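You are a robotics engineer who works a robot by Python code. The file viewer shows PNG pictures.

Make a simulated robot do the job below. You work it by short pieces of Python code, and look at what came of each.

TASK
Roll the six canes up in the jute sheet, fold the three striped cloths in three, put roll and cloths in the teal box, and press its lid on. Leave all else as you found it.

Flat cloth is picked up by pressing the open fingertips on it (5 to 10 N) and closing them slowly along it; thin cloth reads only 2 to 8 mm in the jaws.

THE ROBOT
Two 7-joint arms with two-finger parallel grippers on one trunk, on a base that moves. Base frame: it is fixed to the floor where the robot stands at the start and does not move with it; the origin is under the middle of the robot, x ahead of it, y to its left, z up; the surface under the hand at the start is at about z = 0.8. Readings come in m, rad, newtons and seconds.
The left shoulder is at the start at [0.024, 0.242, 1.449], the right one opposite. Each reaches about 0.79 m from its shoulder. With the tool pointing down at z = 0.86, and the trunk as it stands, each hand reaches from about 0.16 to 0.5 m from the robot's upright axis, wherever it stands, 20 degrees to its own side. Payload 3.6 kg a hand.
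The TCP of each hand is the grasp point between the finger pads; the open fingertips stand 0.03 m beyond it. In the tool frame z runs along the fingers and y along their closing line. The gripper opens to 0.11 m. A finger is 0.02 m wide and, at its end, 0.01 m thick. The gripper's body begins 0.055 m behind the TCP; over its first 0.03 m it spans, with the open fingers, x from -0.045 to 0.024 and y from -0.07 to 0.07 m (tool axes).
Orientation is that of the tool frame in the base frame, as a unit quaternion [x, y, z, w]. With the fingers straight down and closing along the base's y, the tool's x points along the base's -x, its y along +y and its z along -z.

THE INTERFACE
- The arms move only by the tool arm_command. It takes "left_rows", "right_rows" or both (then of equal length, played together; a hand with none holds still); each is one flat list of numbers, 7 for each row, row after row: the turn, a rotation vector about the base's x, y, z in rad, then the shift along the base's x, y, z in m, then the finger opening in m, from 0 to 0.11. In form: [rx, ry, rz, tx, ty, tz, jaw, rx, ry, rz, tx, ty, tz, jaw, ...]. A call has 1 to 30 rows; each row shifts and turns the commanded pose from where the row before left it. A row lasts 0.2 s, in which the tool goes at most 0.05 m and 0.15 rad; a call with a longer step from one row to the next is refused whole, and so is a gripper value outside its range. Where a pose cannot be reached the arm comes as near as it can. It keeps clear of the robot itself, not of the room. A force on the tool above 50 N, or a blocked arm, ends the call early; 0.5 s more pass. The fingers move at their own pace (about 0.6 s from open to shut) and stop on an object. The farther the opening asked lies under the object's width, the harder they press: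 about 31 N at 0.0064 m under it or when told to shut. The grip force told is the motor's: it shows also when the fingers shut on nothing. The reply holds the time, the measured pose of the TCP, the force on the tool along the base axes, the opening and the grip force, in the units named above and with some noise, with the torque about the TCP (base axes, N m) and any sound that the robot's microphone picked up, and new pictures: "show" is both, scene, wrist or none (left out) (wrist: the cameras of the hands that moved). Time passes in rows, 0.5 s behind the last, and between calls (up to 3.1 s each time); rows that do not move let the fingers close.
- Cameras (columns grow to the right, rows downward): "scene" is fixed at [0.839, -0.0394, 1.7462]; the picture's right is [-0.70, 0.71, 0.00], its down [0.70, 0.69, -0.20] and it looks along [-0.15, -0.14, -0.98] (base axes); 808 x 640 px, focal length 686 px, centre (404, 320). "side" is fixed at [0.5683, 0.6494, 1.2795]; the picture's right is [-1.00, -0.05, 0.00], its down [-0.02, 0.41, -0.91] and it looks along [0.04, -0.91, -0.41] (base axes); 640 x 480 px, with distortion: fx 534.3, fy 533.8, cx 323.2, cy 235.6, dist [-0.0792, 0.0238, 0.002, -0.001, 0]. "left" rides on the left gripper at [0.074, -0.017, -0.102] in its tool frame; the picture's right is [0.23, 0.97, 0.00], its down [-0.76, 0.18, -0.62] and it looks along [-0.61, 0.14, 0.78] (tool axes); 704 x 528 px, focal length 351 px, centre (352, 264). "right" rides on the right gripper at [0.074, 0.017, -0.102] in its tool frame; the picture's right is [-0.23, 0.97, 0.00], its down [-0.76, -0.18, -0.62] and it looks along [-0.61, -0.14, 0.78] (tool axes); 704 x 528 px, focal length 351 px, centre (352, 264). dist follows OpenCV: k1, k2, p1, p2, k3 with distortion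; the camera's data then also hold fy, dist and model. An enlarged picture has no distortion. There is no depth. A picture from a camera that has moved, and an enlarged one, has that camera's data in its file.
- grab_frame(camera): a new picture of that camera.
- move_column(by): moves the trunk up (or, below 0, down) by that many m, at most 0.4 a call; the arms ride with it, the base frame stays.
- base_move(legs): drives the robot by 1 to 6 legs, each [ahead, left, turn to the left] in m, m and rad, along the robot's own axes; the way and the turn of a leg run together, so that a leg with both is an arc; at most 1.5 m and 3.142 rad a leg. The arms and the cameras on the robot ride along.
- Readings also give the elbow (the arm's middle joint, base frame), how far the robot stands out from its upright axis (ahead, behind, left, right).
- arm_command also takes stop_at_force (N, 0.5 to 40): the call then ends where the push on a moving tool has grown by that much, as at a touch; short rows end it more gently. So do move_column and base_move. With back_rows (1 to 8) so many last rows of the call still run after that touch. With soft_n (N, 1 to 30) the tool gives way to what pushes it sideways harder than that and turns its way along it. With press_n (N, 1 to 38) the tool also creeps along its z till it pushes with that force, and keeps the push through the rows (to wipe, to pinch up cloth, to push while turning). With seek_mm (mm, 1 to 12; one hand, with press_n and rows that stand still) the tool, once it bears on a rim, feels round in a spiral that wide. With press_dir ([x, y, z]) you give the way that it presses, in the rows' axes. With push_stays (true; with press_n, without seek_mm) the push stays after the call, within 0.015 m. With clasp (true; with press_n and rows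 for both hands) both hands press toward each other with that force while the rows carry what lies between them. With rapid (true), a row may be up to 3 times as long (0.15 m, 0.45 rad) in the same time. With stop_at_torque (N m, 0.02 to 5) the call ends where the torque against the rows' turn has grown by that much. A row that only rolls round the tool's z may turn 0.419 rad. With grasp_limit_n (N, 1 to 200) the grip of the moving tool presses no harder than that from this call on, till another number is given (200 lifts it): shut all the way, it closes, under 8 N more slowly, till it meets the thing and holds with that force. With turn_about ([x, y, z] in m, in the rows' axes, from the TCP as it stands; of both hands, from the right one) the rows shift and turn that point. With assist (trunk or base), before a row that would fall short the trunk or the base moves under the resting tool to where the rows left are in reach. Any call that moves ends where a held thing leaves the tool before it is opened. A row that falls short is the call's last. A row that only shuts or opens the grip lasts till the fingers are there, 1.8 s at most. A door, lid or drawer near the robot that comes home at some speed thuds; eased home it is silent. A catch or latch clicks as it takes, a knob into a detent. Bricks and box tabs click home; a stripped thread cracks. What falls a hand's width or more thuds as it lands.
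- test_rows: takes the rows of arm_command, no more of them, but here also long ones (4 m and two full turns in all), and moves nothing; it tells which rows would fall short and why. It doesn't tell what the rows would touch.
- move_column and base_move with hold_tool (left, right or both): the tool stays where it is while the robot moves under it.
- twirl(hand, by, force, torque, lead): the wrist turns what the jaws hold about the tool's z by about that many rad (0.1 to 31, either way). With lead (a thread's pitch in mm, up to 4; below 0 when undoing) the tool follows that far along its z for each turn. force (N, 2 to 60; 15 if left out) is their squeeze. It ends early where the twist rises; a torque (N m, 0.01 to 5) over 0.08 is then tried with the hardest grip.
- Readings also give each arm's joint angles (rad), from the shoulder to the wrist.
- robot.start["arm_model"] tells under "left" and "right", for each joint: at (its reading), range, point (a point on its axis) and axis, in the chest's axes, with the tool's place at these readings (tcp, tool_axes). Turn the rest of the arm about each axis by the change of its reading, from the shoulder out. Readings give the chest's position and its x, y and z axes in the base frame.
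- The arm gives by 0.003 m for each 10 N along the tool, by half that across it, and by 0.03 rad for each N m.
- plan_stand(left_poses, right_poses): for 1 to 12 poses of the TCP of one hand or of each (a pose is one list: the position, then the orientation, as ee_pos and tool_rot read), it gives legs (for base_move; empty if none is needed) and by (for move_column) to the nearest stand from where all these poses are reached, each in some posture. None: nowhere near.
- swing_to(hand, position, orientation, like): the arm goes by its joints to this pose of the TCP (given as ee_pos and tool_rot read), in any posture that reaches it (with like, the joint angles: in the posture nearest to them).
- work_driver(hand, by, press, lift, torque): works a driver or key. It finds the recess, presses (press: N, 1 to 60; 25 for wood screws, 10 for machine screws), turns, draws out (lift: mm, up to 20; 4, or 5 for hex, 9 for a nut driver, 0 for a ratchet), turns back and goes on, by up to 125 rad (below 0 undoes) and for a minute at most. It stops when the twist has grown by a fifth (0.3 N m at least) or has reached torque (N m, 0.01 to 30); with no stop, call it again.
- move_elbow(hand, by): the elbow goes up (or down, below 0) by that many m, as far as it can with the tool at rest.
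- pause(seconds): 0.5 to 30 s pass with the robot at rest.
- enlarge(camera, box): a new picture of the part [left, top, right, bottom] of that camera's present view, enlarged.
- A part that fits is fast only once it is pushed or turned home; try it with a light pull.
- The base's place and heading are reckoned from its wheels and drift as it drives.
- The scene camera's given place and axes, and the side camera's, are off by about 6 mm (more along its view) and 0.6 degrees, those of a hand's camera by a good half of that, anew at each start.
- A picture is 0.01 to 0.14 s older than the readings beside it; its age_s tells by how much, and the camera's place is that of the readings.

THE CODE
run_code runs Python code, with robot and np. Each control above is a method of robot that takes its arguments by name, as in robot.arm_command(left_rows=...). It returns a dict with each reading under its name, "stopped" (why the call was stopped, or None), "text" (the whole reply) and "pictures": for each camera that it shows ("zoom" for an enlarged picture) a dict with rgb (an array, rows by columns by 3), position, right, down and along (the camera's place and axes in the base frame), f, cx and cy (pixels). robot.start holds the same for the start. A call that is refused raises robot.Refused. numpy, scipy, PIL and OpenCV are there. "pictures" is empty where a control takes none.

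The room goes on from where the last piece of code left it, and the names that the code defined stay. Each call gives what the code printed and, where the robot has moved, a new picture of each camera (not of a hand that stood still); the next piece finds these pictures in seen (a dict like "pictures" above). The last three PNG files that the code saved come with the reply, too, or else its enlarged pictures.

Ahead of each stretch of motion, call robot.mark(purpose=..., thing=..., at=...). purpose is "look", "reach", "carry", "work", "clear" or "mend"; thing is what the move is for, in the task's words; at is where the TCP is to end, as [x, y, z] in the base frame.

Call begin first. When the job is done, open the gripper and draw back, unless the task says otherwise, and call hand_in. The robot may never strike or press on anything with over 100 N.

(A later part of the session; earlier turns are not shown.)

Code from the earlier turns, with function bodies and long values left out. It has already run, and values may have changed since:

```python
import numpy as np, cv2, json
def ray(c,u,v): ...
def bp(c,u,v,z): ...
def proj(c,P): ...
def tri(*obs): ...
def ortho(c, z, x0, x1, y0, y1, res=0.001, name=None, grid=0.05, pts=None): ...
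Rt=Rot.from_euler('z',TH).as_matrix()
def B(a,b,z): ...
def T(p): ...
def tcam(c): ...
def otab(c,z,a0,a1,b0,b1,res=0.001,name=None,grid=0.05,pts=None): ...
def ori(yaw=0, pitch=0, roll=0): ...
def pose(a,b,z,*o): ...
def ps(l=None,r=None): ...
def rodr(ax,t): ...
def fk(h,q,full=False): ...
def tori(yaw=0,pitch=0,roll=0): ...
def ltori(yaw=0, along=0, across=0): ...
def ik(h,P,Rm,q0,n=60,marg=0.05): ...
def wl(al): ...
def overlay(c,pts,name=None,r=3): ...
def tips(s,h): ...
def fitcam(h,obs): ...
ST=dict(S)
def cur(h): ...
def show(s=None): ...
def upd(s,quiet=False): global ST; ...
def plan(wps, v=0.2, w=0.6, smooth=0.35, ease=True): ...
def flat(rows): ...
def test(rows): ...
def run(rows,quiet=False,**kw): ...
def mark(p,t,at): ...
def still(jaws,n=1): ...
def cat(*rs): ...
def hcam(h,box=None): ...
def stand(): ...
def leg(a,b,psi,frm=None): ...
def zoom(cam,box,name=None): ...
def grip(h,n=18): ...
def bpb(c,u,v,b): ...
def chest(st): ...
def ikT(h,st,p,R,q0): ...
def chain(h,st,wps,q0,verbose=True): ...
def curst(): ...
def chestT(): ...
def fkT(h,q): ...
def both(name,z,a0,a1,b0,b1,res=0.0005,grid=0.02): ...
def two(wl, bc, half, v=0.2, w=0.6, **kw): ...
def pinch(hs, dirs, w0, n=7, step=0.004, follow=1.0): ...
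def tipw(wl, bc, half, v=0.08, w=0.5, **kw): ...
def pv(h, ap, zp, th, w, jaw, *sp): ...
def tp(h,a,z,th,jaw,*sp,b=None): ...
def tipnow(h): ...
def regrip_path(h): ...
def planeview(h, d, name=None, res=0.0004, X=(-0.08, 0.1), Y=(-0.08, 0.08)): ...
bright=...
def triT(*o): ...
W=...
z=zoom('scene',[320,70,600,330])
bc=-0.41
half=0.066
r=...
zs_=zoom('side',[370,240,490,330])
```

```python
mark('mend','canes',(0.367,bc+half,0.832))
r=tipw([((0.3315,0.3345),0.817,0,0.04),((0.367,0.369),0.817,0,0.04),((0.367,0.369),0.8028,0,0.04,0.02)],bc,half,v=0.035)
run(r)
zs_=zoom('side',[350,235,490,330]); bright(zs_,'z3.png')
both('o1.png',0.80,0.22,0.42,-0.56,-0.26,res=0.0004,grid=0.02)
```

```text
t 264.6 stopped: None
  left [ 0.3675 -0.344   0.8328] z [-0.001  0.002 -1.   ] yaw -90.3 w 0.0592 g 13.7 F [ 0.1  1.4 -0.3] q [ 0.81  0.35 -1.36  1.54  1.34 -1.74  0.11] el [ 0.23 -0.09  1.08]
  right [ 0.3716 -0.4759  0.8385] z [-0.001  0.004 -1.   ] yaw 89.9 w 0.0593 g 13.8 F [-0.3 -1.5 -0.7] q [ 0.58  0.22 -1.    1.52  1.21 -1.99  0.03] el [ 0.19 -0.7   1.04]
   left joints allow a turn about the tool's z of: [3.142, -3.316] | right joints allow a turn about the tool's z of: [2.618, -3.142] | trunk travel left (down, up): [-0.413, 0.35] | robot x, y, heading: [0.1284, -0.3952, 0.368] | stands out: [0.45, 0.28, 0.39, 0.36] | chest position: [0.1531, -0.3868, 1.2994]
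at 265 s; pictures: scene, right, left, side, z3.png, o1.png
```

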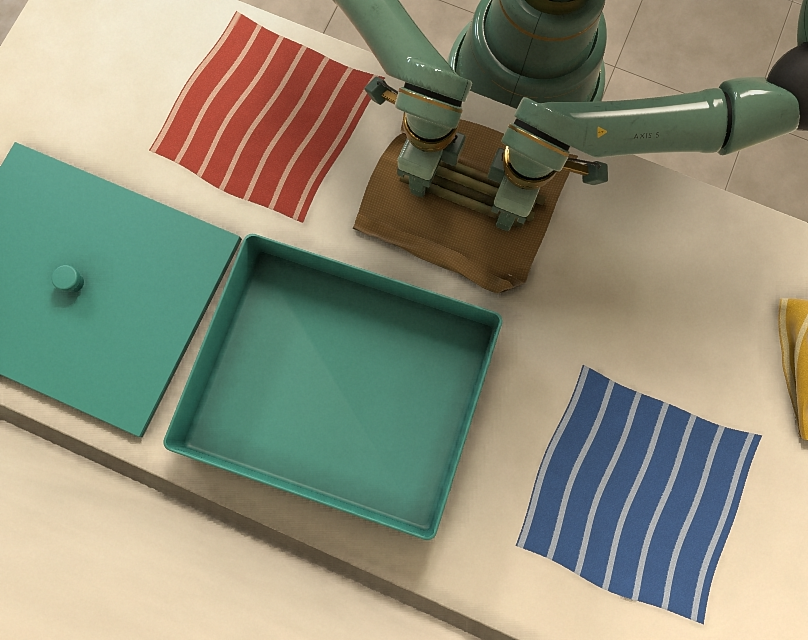

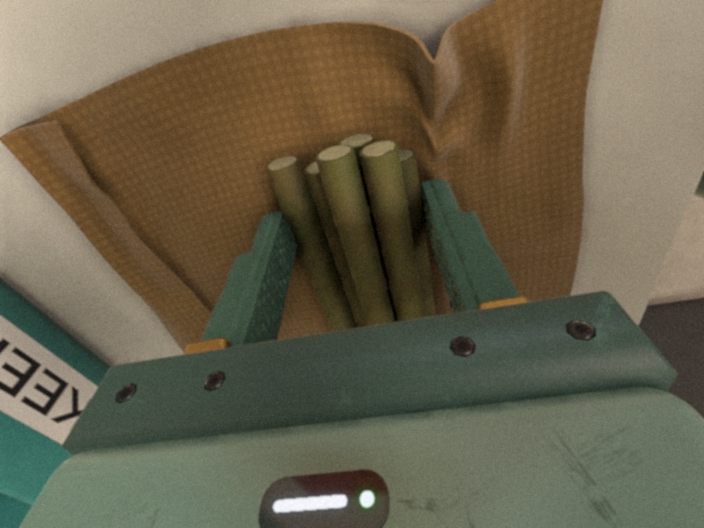

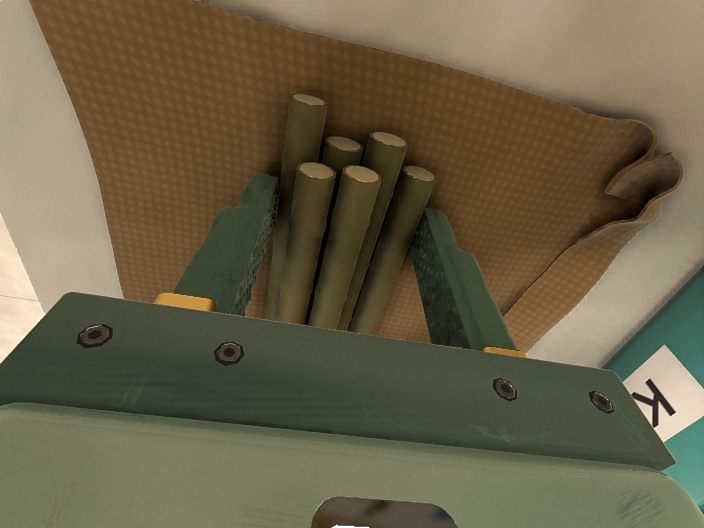

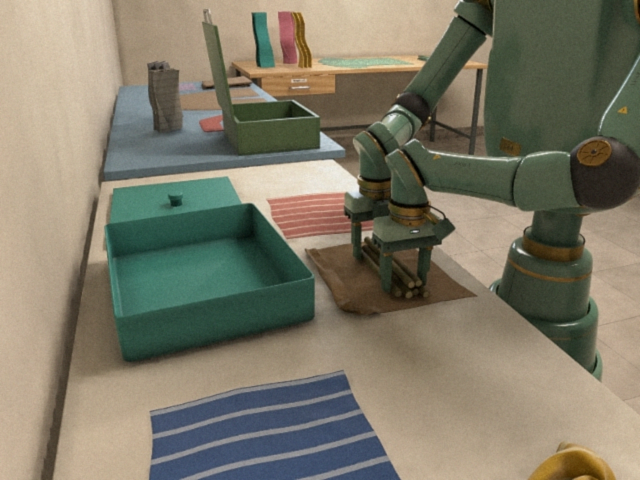

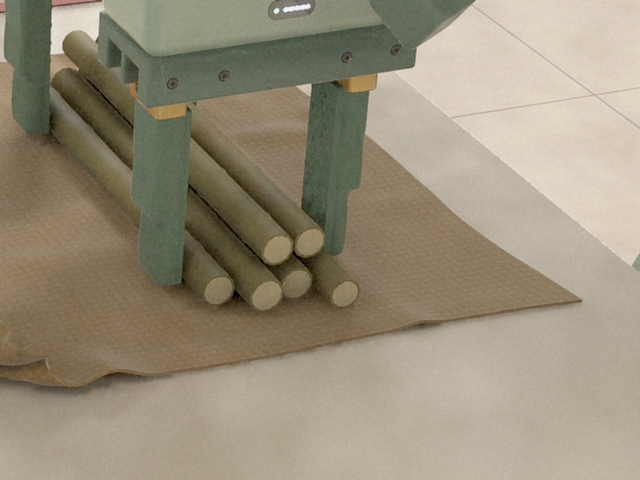

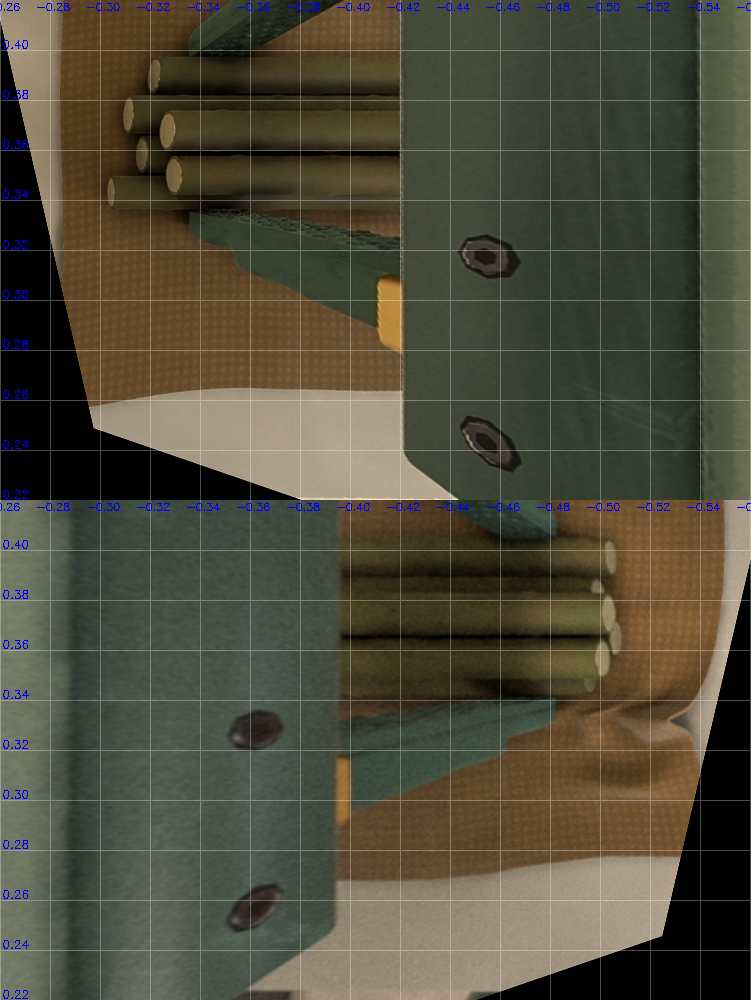

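```python
ws=[0.062,0.065,0.068,0.072,0.072]
run({h:np.array([[0,0,0,0,0,0,w] for w in ws]) for h in ('left','right')},quiet=True)
bc=-0.413; half=0.07
mark('reach','jute sheet',(0.283,bc+half,0.83))
r=tipw([((0.367,0.369),0.842,0,0.072,0.07),((0.31,0.315),0.852,0,0.04),((0.283,0.292),0.835,0,0.028),((0.283,0.292),0.804,0,0.028,0.05)],bc,half,v=0.09)
print(test(r)); run(r,quiet=True,grasp_limit_n=200)
run(still({'left':0.028,'right':0.028},5),press_n=7)
zs_=zoom('side',[350,235,490,330]); bright(zs_,'z3.png')
```

```text
every row is in reach
t 272.8 stopped: None
  left [ 0.2826 -0.3435  0.8295] z [ 0.003 -0.001 -1.   ] yaw -90.1 w 0.029 g 0.1 F [0.7 1.5 7.5] q [ 0.7   0.44 -1.44  1.81  1.25 -1.8   0.34] el [ 0.2  -0.07  1.06]
  right [ 0.2944 -0.4828  0.8332] z [-0.001 -0.006 -1.   ] yaw 89.9 w 0.0256 g 0.7 F [-1.  -1.   9.5] q [ 0.44  0.32 -1.07  1.77  1.18 -2.06  0.21] el [ 0.15 -0.73  1.02]
   left joints allow a turn about the tool's z of: [3.491, -3.142] | right joints allow a turn about the tool's z of: [2.443, -3.316] | trunk travel left (down, up): [-0.413, 0.35] | robot x, y, heading: [0.1284, -0.3952, 0.368] | stands out: [0.37, 0.28, 0.41, 0.38] | chest position: [0.1522, -0.3873, 1.2996]
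at 273 s; pictures: scene, right, left, side, z3.png
```

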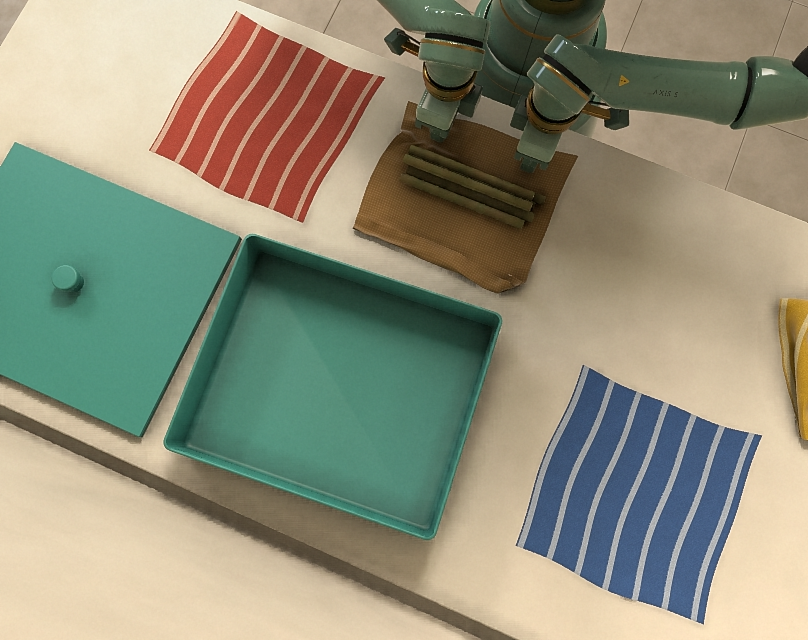

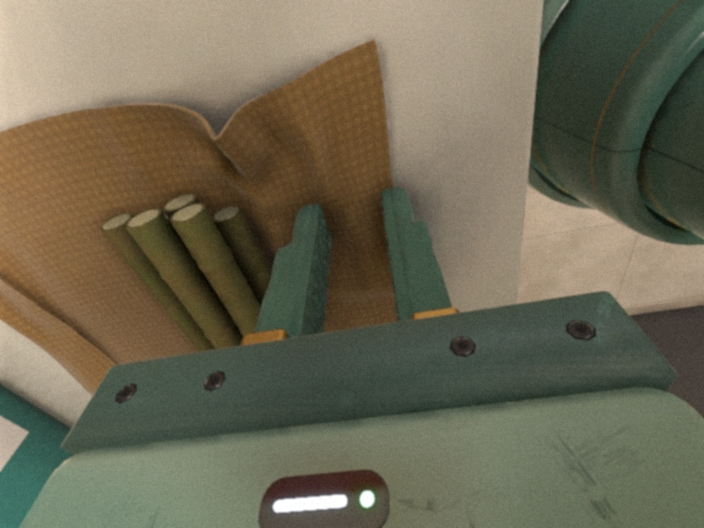

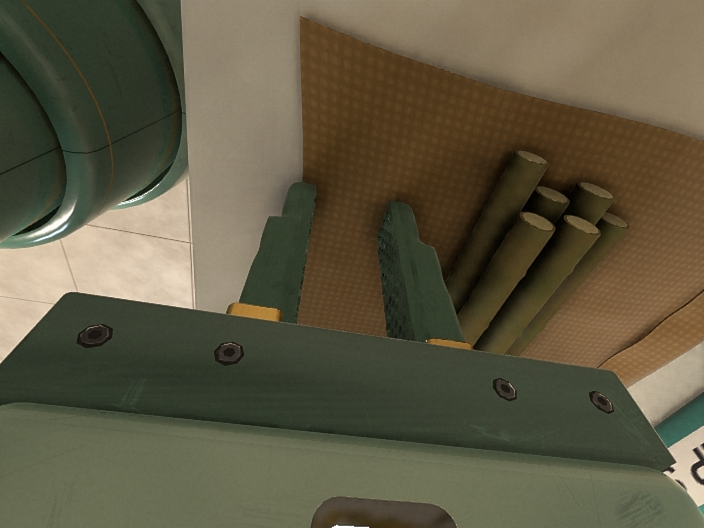

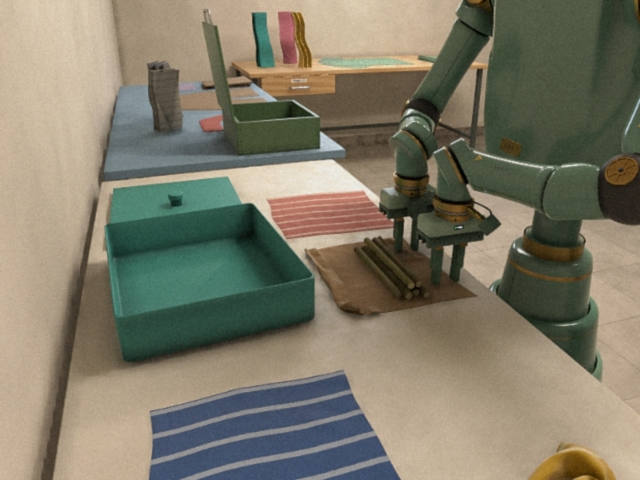

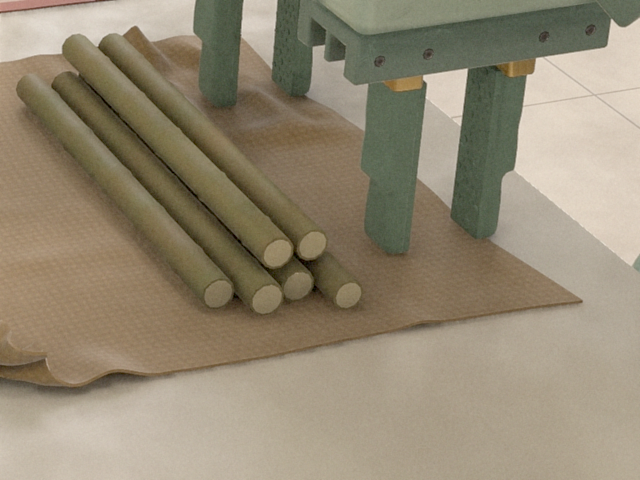

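```python
mark('work','jute sheet',(0.385,bc+half,0.862))
pinch(('left','right'),{'left':(1,0,0),'right':(1,0,0)},0.028,follow=0.8)
if min(ST['left_width'],ST['right_width'])>0.001:
    r=tipw([((0.295,0.302),0.812,0,0),((0.306,0.31),0.832,-6,0),(0.325,0.846,-14,0),(0.348,0.847,-24,0),(0.368,0.838,-33,0)],bc,half,v=0.045,w=0.4)
    t=test(r); print(t)
    if 'every row' in t: run(r)
    zs_=zoom('side',[350,235,490,330]); bright(zs_,'z3.png')
```

```text
t 279.6 stopped: None
  left [ 0.2918 -0.3437  0.8293] z [ 0.009  0.001 -1.   ] yaw -90.1 w 0.0021 g 20.3 F [-0.4 -0.6  6.5] q [ 0.72  0.43 -1.43  1.79  1.26 -1.79  0.32] el [ 0.21 -0.07  1.06]
  right [ 0.3036 -0.4826  0.8334] z [ 0.002  0.001 -1.   ] yaw 90.0 w 0.0025 g 11.0 F [-1.5  0.5  7.3] q [ 0.46  0.31 -1.06  1.75  1.18 -2.04  0.18] el [ 0.15 -0.73  1.02]
   left joints allow a turn about the tool's z of: [3.491, -3.142] | right joints allow a turn about the tool's z of: [2.443, -3.316] | trunk travel left (down, up): [-0.413, 0.35] | robot x, y, heading: [0.1284, -0.3952, 0.368] | stands out: [0.38, 0.28, 0.4, 0.38] | chest position: [0.1523, -0.3872, 1.2995]
every row is in reach
t 283.2 stopped: None
  left [ 0.3852 -0.3425  0.8601] z [-0.545  0.001 -0.839] yaw -90.1 w 0.0021 g 20.2 F [-0.5  0.5  0.4] q [ 0.98  0.11 -1.31  0.88  2.08 -2.13 -0.09] el [ 0.28 -0.17  1.11]
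  right [ 0.387  -0.4834  0.8669] z [-0.543 -0.001 -0.839] yaw 90.0 w 0.0025 g 10.9 F [-0.1  0.3 -0.1] q [ 0.86  0.03 -0.95  0.88  1.91 -2.41  0.04] el [ 0.26 -0.64  1.09]
   left joints allow a turn about the tool's z of: [2.967, -3.491] | right joints allow a turn about the tool's z of: [3.142, -3.142] | trunk travel left (down, up): [-0.413, 0.35] | robot x, y, heading: [0.1284, -0.3952, 0.368] | stands out: [0.56, 0.28, 0.32, 0.31] | chest position: [0.1532, -0.3868, 1.2991]
at 283 s; pictures: scene, right, left, side, z3.png
```

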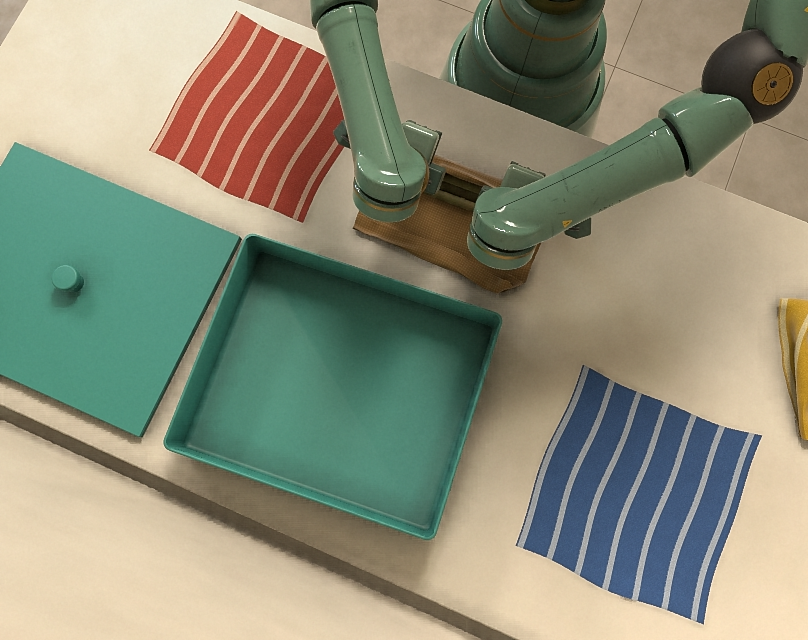

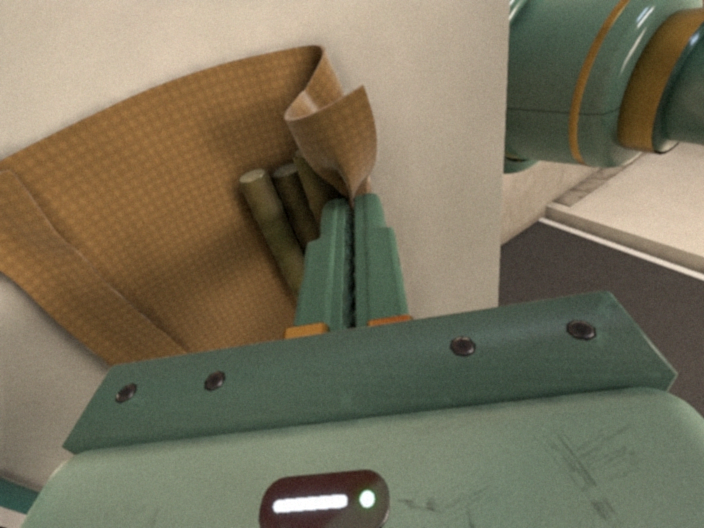

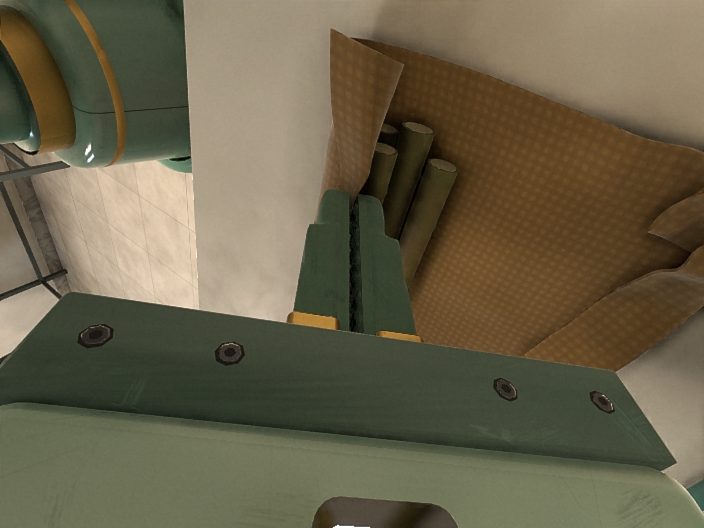

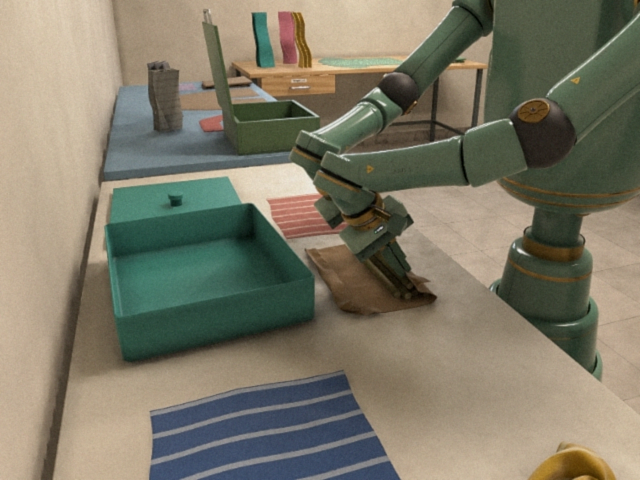

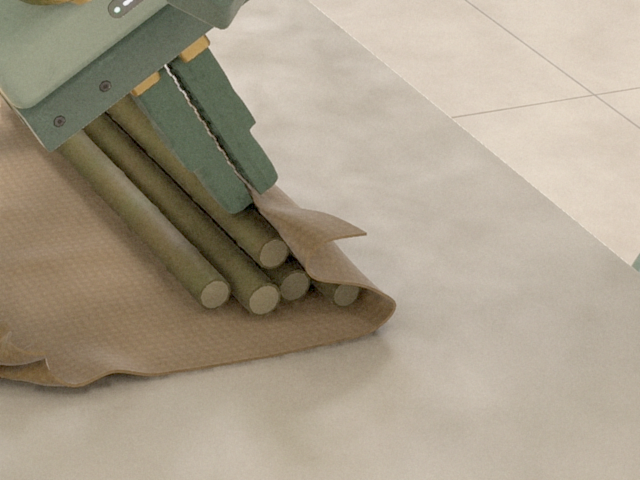

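```python
run(tipw([(0.39,0.833,-36,0)],bc,half,v=0.025),quiet=True)
mark('clear','jute sheet',(0.43,bc+half,0.89))
r1=tipw([(0.388,0.835,-36,0.014)],bc,half,ease=False)
run(cat(r1,still({'left':0.014,'right':0.014},2)),quiet=True)
r=tipw([(0.408,0.838,-36,0.014,0.035),(0.428,0.856,-25,0.02,0.06),(0.45,0.865,0,0.03)],bc,half,v=0.09,w=0.5)
print(test(r)); run(r)
zs_=zoom('side',[320,235,470,335]); bright(zs_,'z3.png')
both('o1.png',0.803,0.31,0.56,-0.57,-0.26,res=0.0004,grid=0.02)
```

```text
left hand would fall short: row 3 (row 3: the arm is stretched; short by 0.005 m and 0.0 rad; another posture of the arm reaches the last pose; with assist the robot looks for a place from which the rows are in reach)
right hand would fall short: row 3 (row 3: the arm is stretched; short by 0.005 m and 0.0 rad; another posture of the arm reaches the last pose; with assist the robot looks for a place from which the rows are in reach)
t 288.2 stopped: None
  left [ 0.4151 -0.3426  0.861 ] z [-0.591 -0.002 -0.807] yaw -90.0 w 0.0141 g 0.1 F [-0.1  0.3  0.3] q [ 1.1  -0.21 -1.26  0.17  2.03 -2.11 -0.48] el [ 0.28 -0.27  1.15]
  right [ 0.4157 -0.4836  0.8664] z [-0.594  0.003 -0.805] yaw 89.9 w 0.0135 g 0.0 F [-0.2  0.2 -0.1] q [ 1.08 -0.23 -0.92  0.17  1.72 -2.17 -0.44] el [ 0.29 -0.56  1.16]
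   left hand out of reach, approached as far as the arm can: row 3 (row 3: the arm is stretched; short by 0.005 m and 0.0 rad) | right hand out of reach, approached as far as the arm can: row 3 (row 3: the arm is stretched; short by 0.005 m and 0.0 rad) | left joints allow a turn about the tool's z of: [2.618, -3.491] | right joints allow a turn about the tool's z of: [3.491, -2.618] | trunk travel left (down, up): [-0.413, 0.35] | robot x, y, heading: [0.1284, -0.3953, 0.368] | stands out: [0.61, 0.28, 0.3, 0.31] | chest position: [0.1526, -0.3868, 1.3]
at 288 s; pictures: scene, right, left, side, z3.png, o1.png
```

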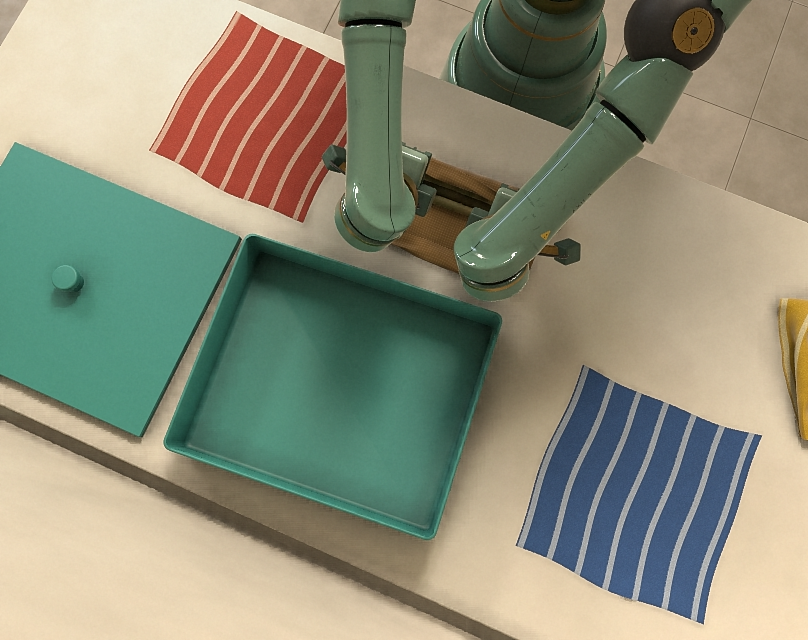

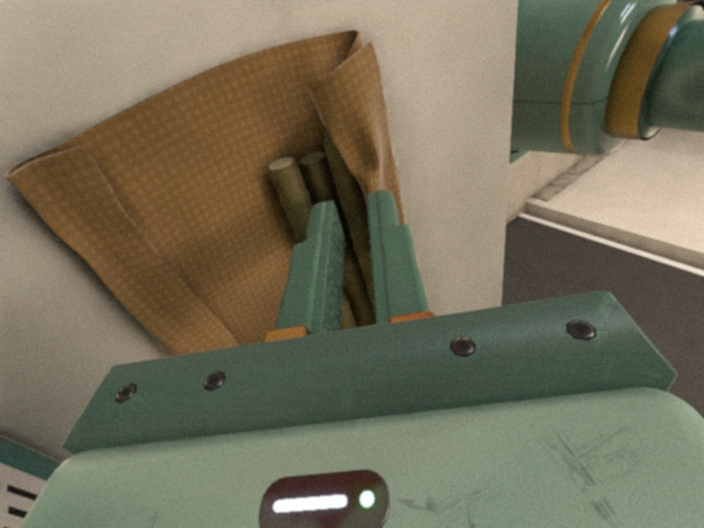

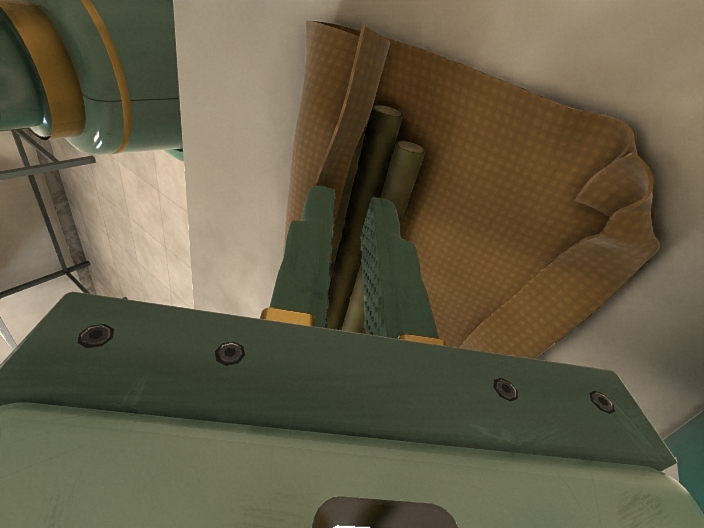

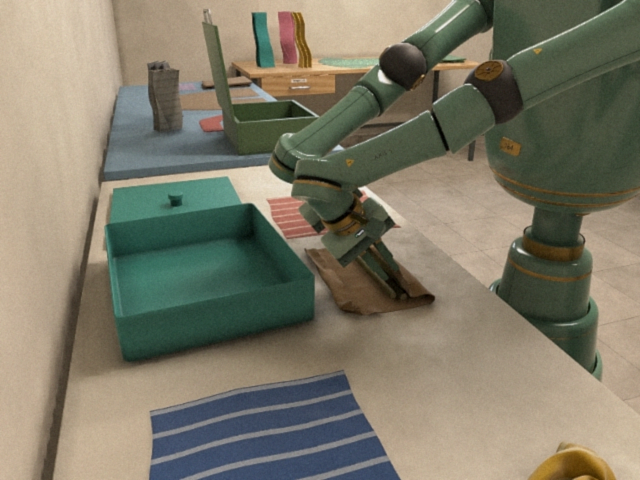

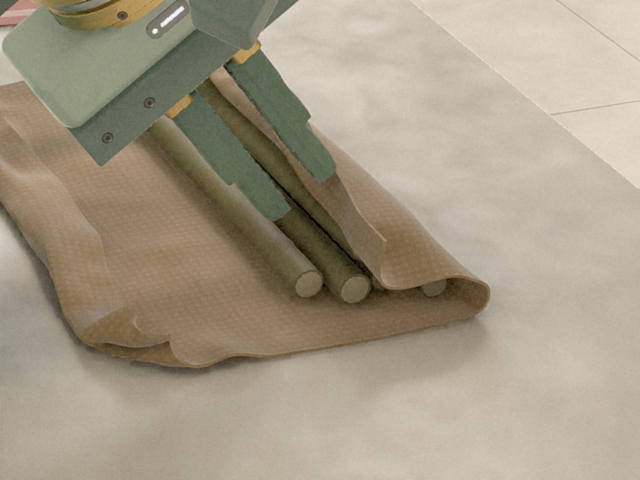

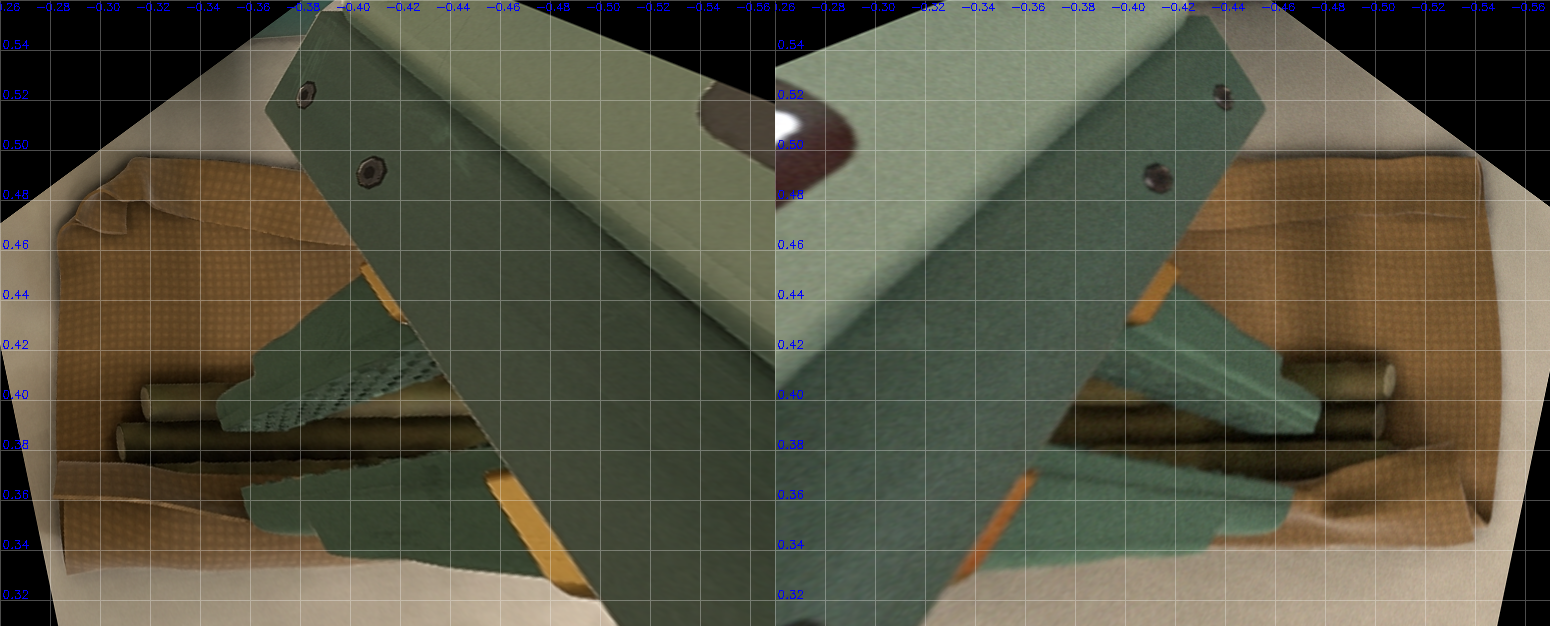

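```python
def go(r,quiet=False,**kw):
    t=test(r)
    if 'every row' not in t:
        print('NOT RUN:',t); raise RuntimeError(t)
    return run(r,quiet=quiet,**kw)
r=tipw([(0.408,0.842,-24,0.018,0.04),(0.43,0.858,-8,0.026,0.06),(0.455,0.865,0,0.03)],bc,half,v=0.09,w=0.5)
go(r)
zs_=zoom('side',[320,235,470,335]); bright(zs_,'z3.png')
both('o1.png',0.803,0.31,0.56,-0.57,-0.26,res=0.0004,grid=0.02)
```

```text
t 290.5 stopped: None
  left [ 0.4549 -0.3427  0.8947] z [ 0.002  0.001 -1.   ] yaw -89.8 w 0.0291 g 0.0 F [-0.3 -0.1  0.8] q [ 1.    0.27 -1.29  1.32  1.53 -1.81 -0.02] el [ 0.28 -0.12  1.12]
  right [ 0.4575 -0.4834  0.9003] z [ 0.003 -0.005 -1.   ] yaw 90.1 w 0.0305 g 0.1 F [-0.   0.2 -0.2] q [ 0.8   0.14 -0.91  1.31  1.35 -2.1  -0.05] el [ 0.24 -0.68  1.08]
   left joints allow a turn about the tool's z of: [2.967, -2.967] | right joints allow a turn about the tool's z of: [3.316, -2.967] | trunk travel left (down, up): [-0.413, 0.35] | robot x, y, heading: [0.1284, -0.3952, 0.368] | stands out: [0.54, 0.28, 0.37, 0.34] | chest position: [0.1527, -0.3868, 1.2996]
at 291 s; pictures: scene, right, left, side, z3.png, o1.png
```

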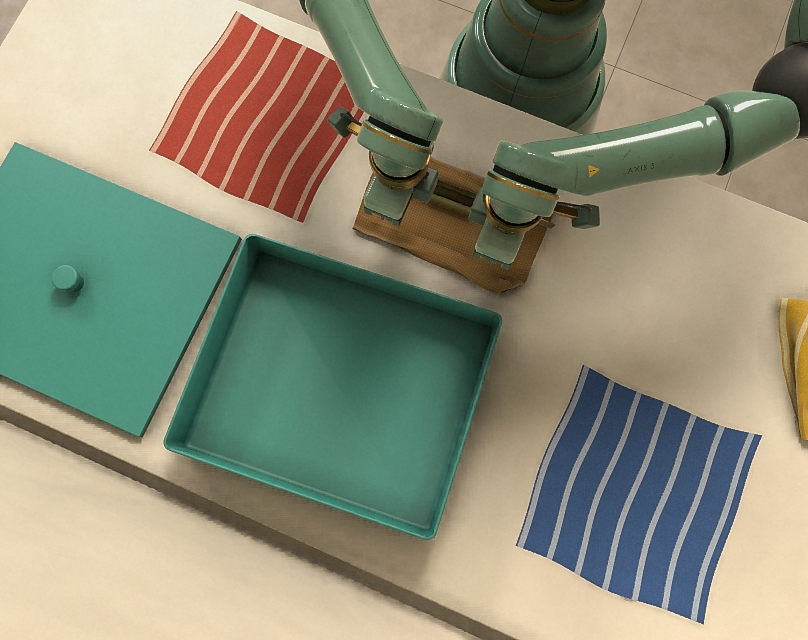

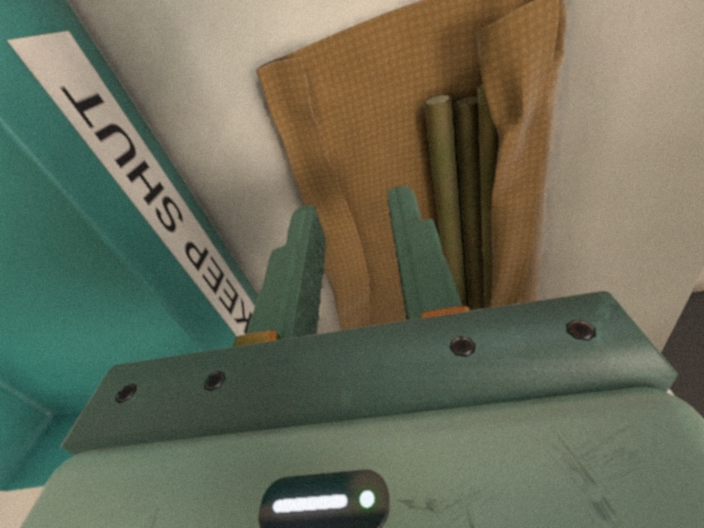

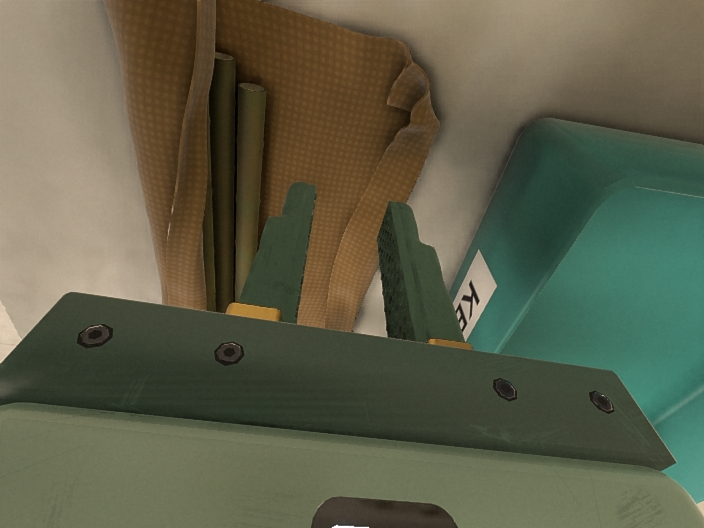

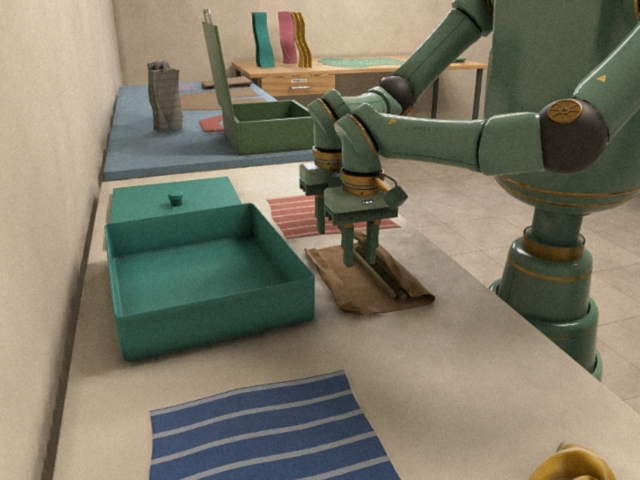

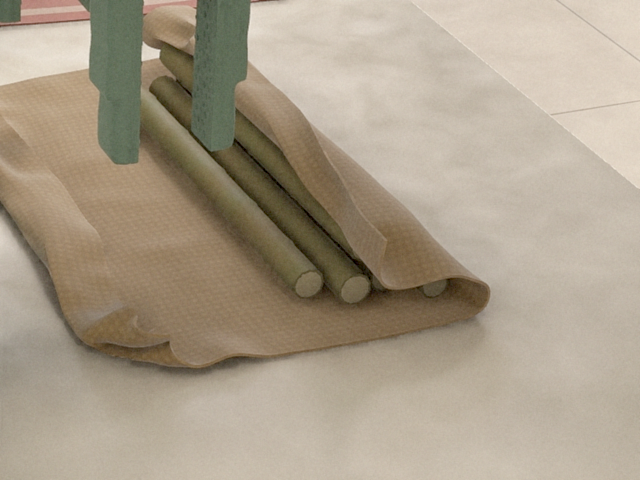

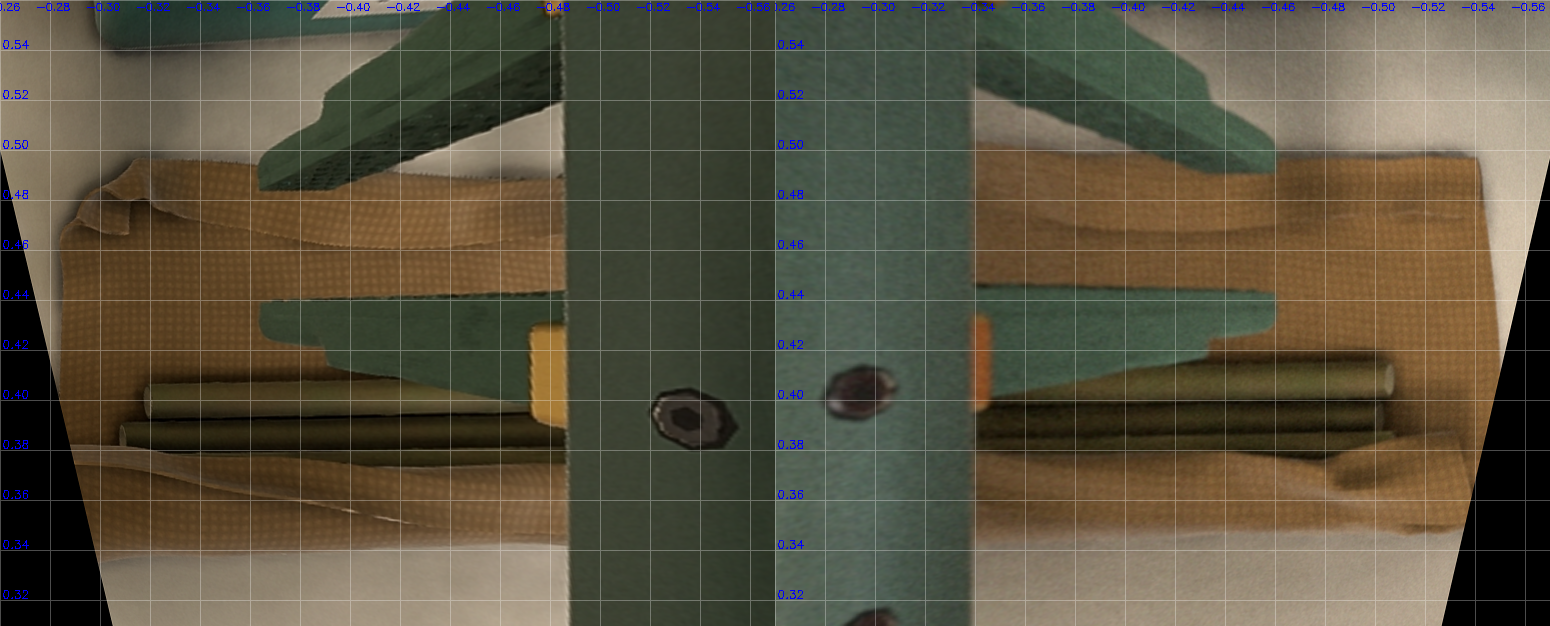

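```python
mark('mend','jute sheet',(0.41,bc+half,0.855))
r=tipw([(0.39,0.868,0,0.012),(0.342,0.856,0,0.0),((0.340,0.343),0.8305,0,0,0.04),((0.378,0.381),0.8305,0,0,0.03),((0.398,0.403),0.826,0,0,0.03),((0.412,0.418),0.820,0,0,0.03),(0.43,0.835,0,0.01,0.04),(0.455,0.86,0,0.03)],bc,half,v=0.1,smooth=0.25)
go(r)
zs_=zoom('side',[320,235,470,335]); bright(zs_,'z3.png')
both('o1.png',0.803,0.31,0.56,-0.57,-0.26,res=0.0004,grid=0.02)
```

```text
t 296.5 stopped: None
  left [ 0.4553 -0.3428  0.89  ] z [-0.002 -0.001 -1.   ] yaw -89.9 w 0.03 g 0.1 F [-0.1 -0.2  0.9] q [ 1.    0.27 -1.3   1.3   1.52 -1.79 -0.03] el [ 0.28 -0.12  1.12]
  right [ 0.4566 -0.4832  0.8953] z [-0.005  0.004 -1.   ] yaw 90.1 w 0.03 g 0.1 F [-0.  -0.3 -0.1] q [ 0.79  0.14 -0.92  1.3   1.35 -2.07 -0.07] el [ 0.24 -0.68  1.08]
   left joints allow a turn about the tool's z of: [2.967, -2.967] | right joints allow a turn about the tool's z of: [3.316, -2.967] | trunk travel left (down, up): [-0.413, 0.35] | robot x, y, heading: [0.1284, -0.3952, 0.368] | stands out: [0.54, 0.28, 0.37, 0.34] | chest position: [0.1531, -0.3871, 1.2992]
at 296 s; pictures: scene, right, left, side, z3.png, o1.png
```

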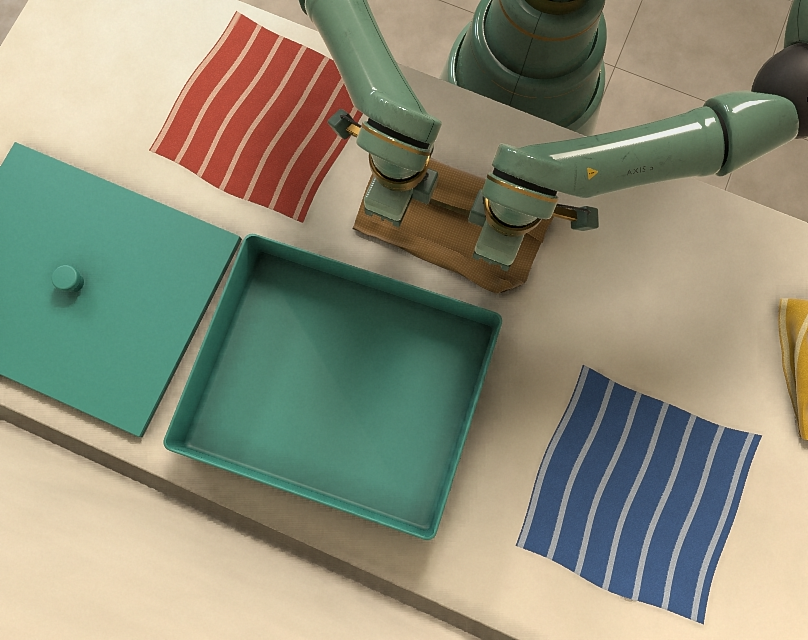

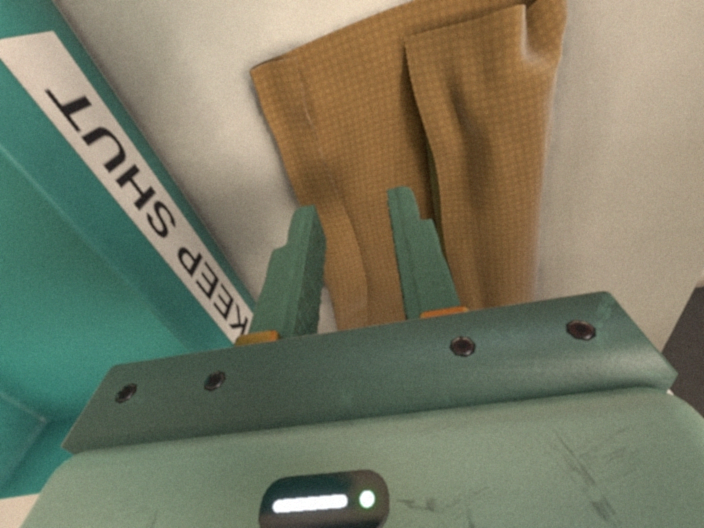

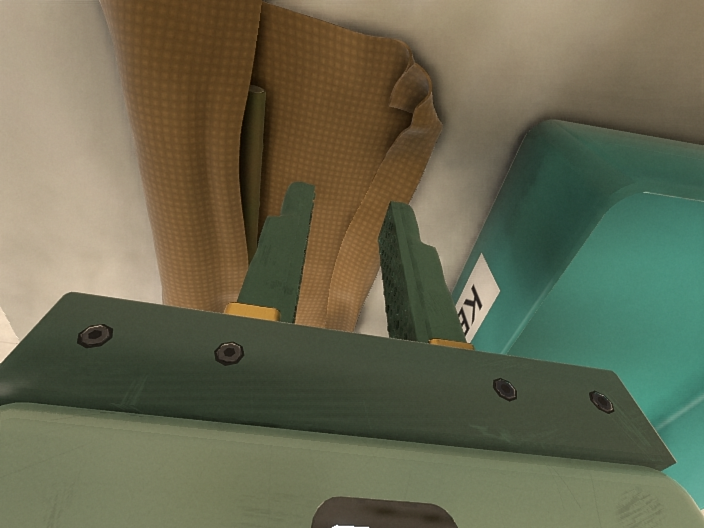

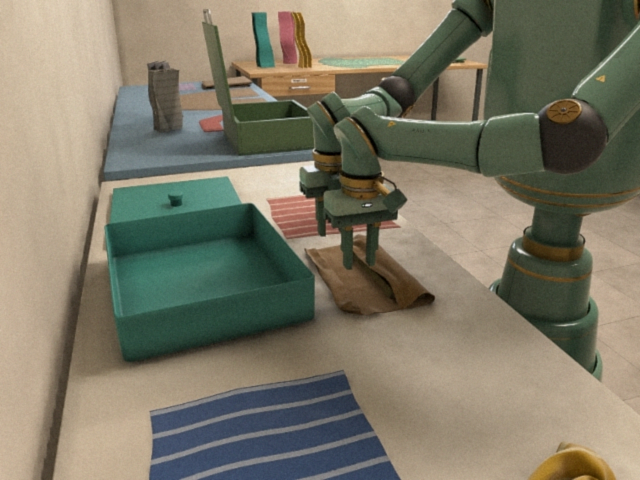

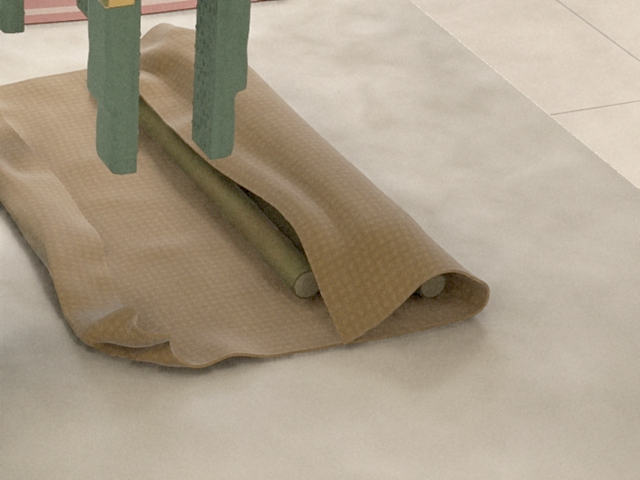

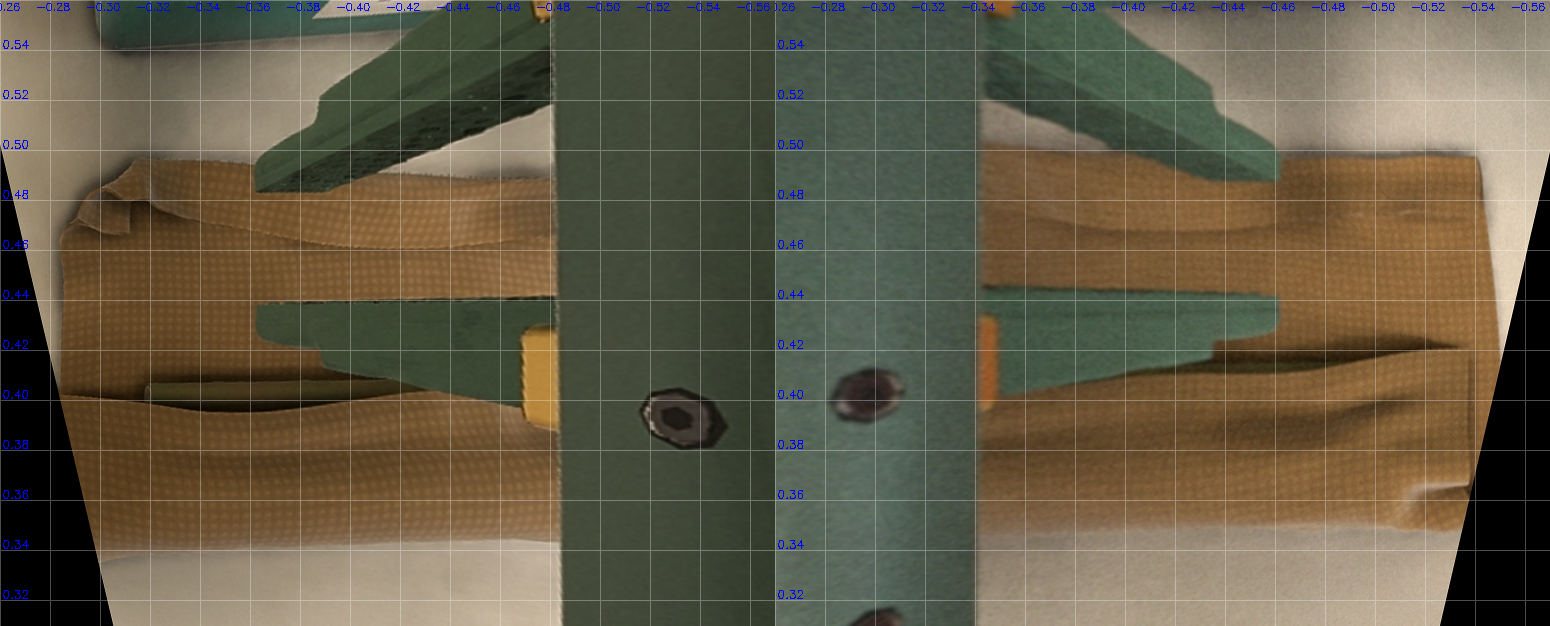

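```python
mark('reach','jute sheet',(0.499,bc+half,0.83))
r=tipw([(0.447,0.83,0,0.012),((0.447,0.449),0.8022,0,0.012,0.04),((0.48,0.484),0.8022,0,0.016,0.03),((0.499,0.504),0.8022,0,0.028,0.025)],bc,half,v=0.07,smooth=0.25)
go(r)
zs_=zoom('side',[290,235,440,345]); bright(zs_,'z3.png')
both('o1.png',0.801,0.38,0.57,-0.57,-0.26,res=0.0004,grid=0.02)
```

```text
t 300.5 stopped: None
  left [ 0.4986 -0.3432  0.8318] z [-0.004  0.002 -1.   ] yaw -90.3 w 0.0268 g 0.0 F [-0.4 -0.1  0.6] q [ 1.    0.07 -1.27  0.8   1.4  -1.54 -0.4 ] el [ 0.28 -0.18  1.12]
  right [ 0.5056 -0.4824  0.8373] z [ 0.006 -0.008 -1.   ] yaw 90.0 w 0.0269 g 0.1 F [ 0.   0.1 -0.1] q [ 0.91 -0.02 -0.94  0.75  1.14 -1.66 -0.45] el [ 0.27 -0.63  1.1 ]
   left joints allow a turn about the tool's z of: [2.618, -3.491] | right joints allow a turn about the tool's z of: [3.665, -2.618] | trunk travel left (down, up): [-0.413, 0.35] | robot x, y, heading: [0.1284, -0.3952, 0.368] | stands out: [0.58, 0.28, 0.31, 0.31] | chest position: [0.153, -0.3869, 1.2992]
at 301 s; pictures: scene, right, left, side, z3.png, o1.png
```

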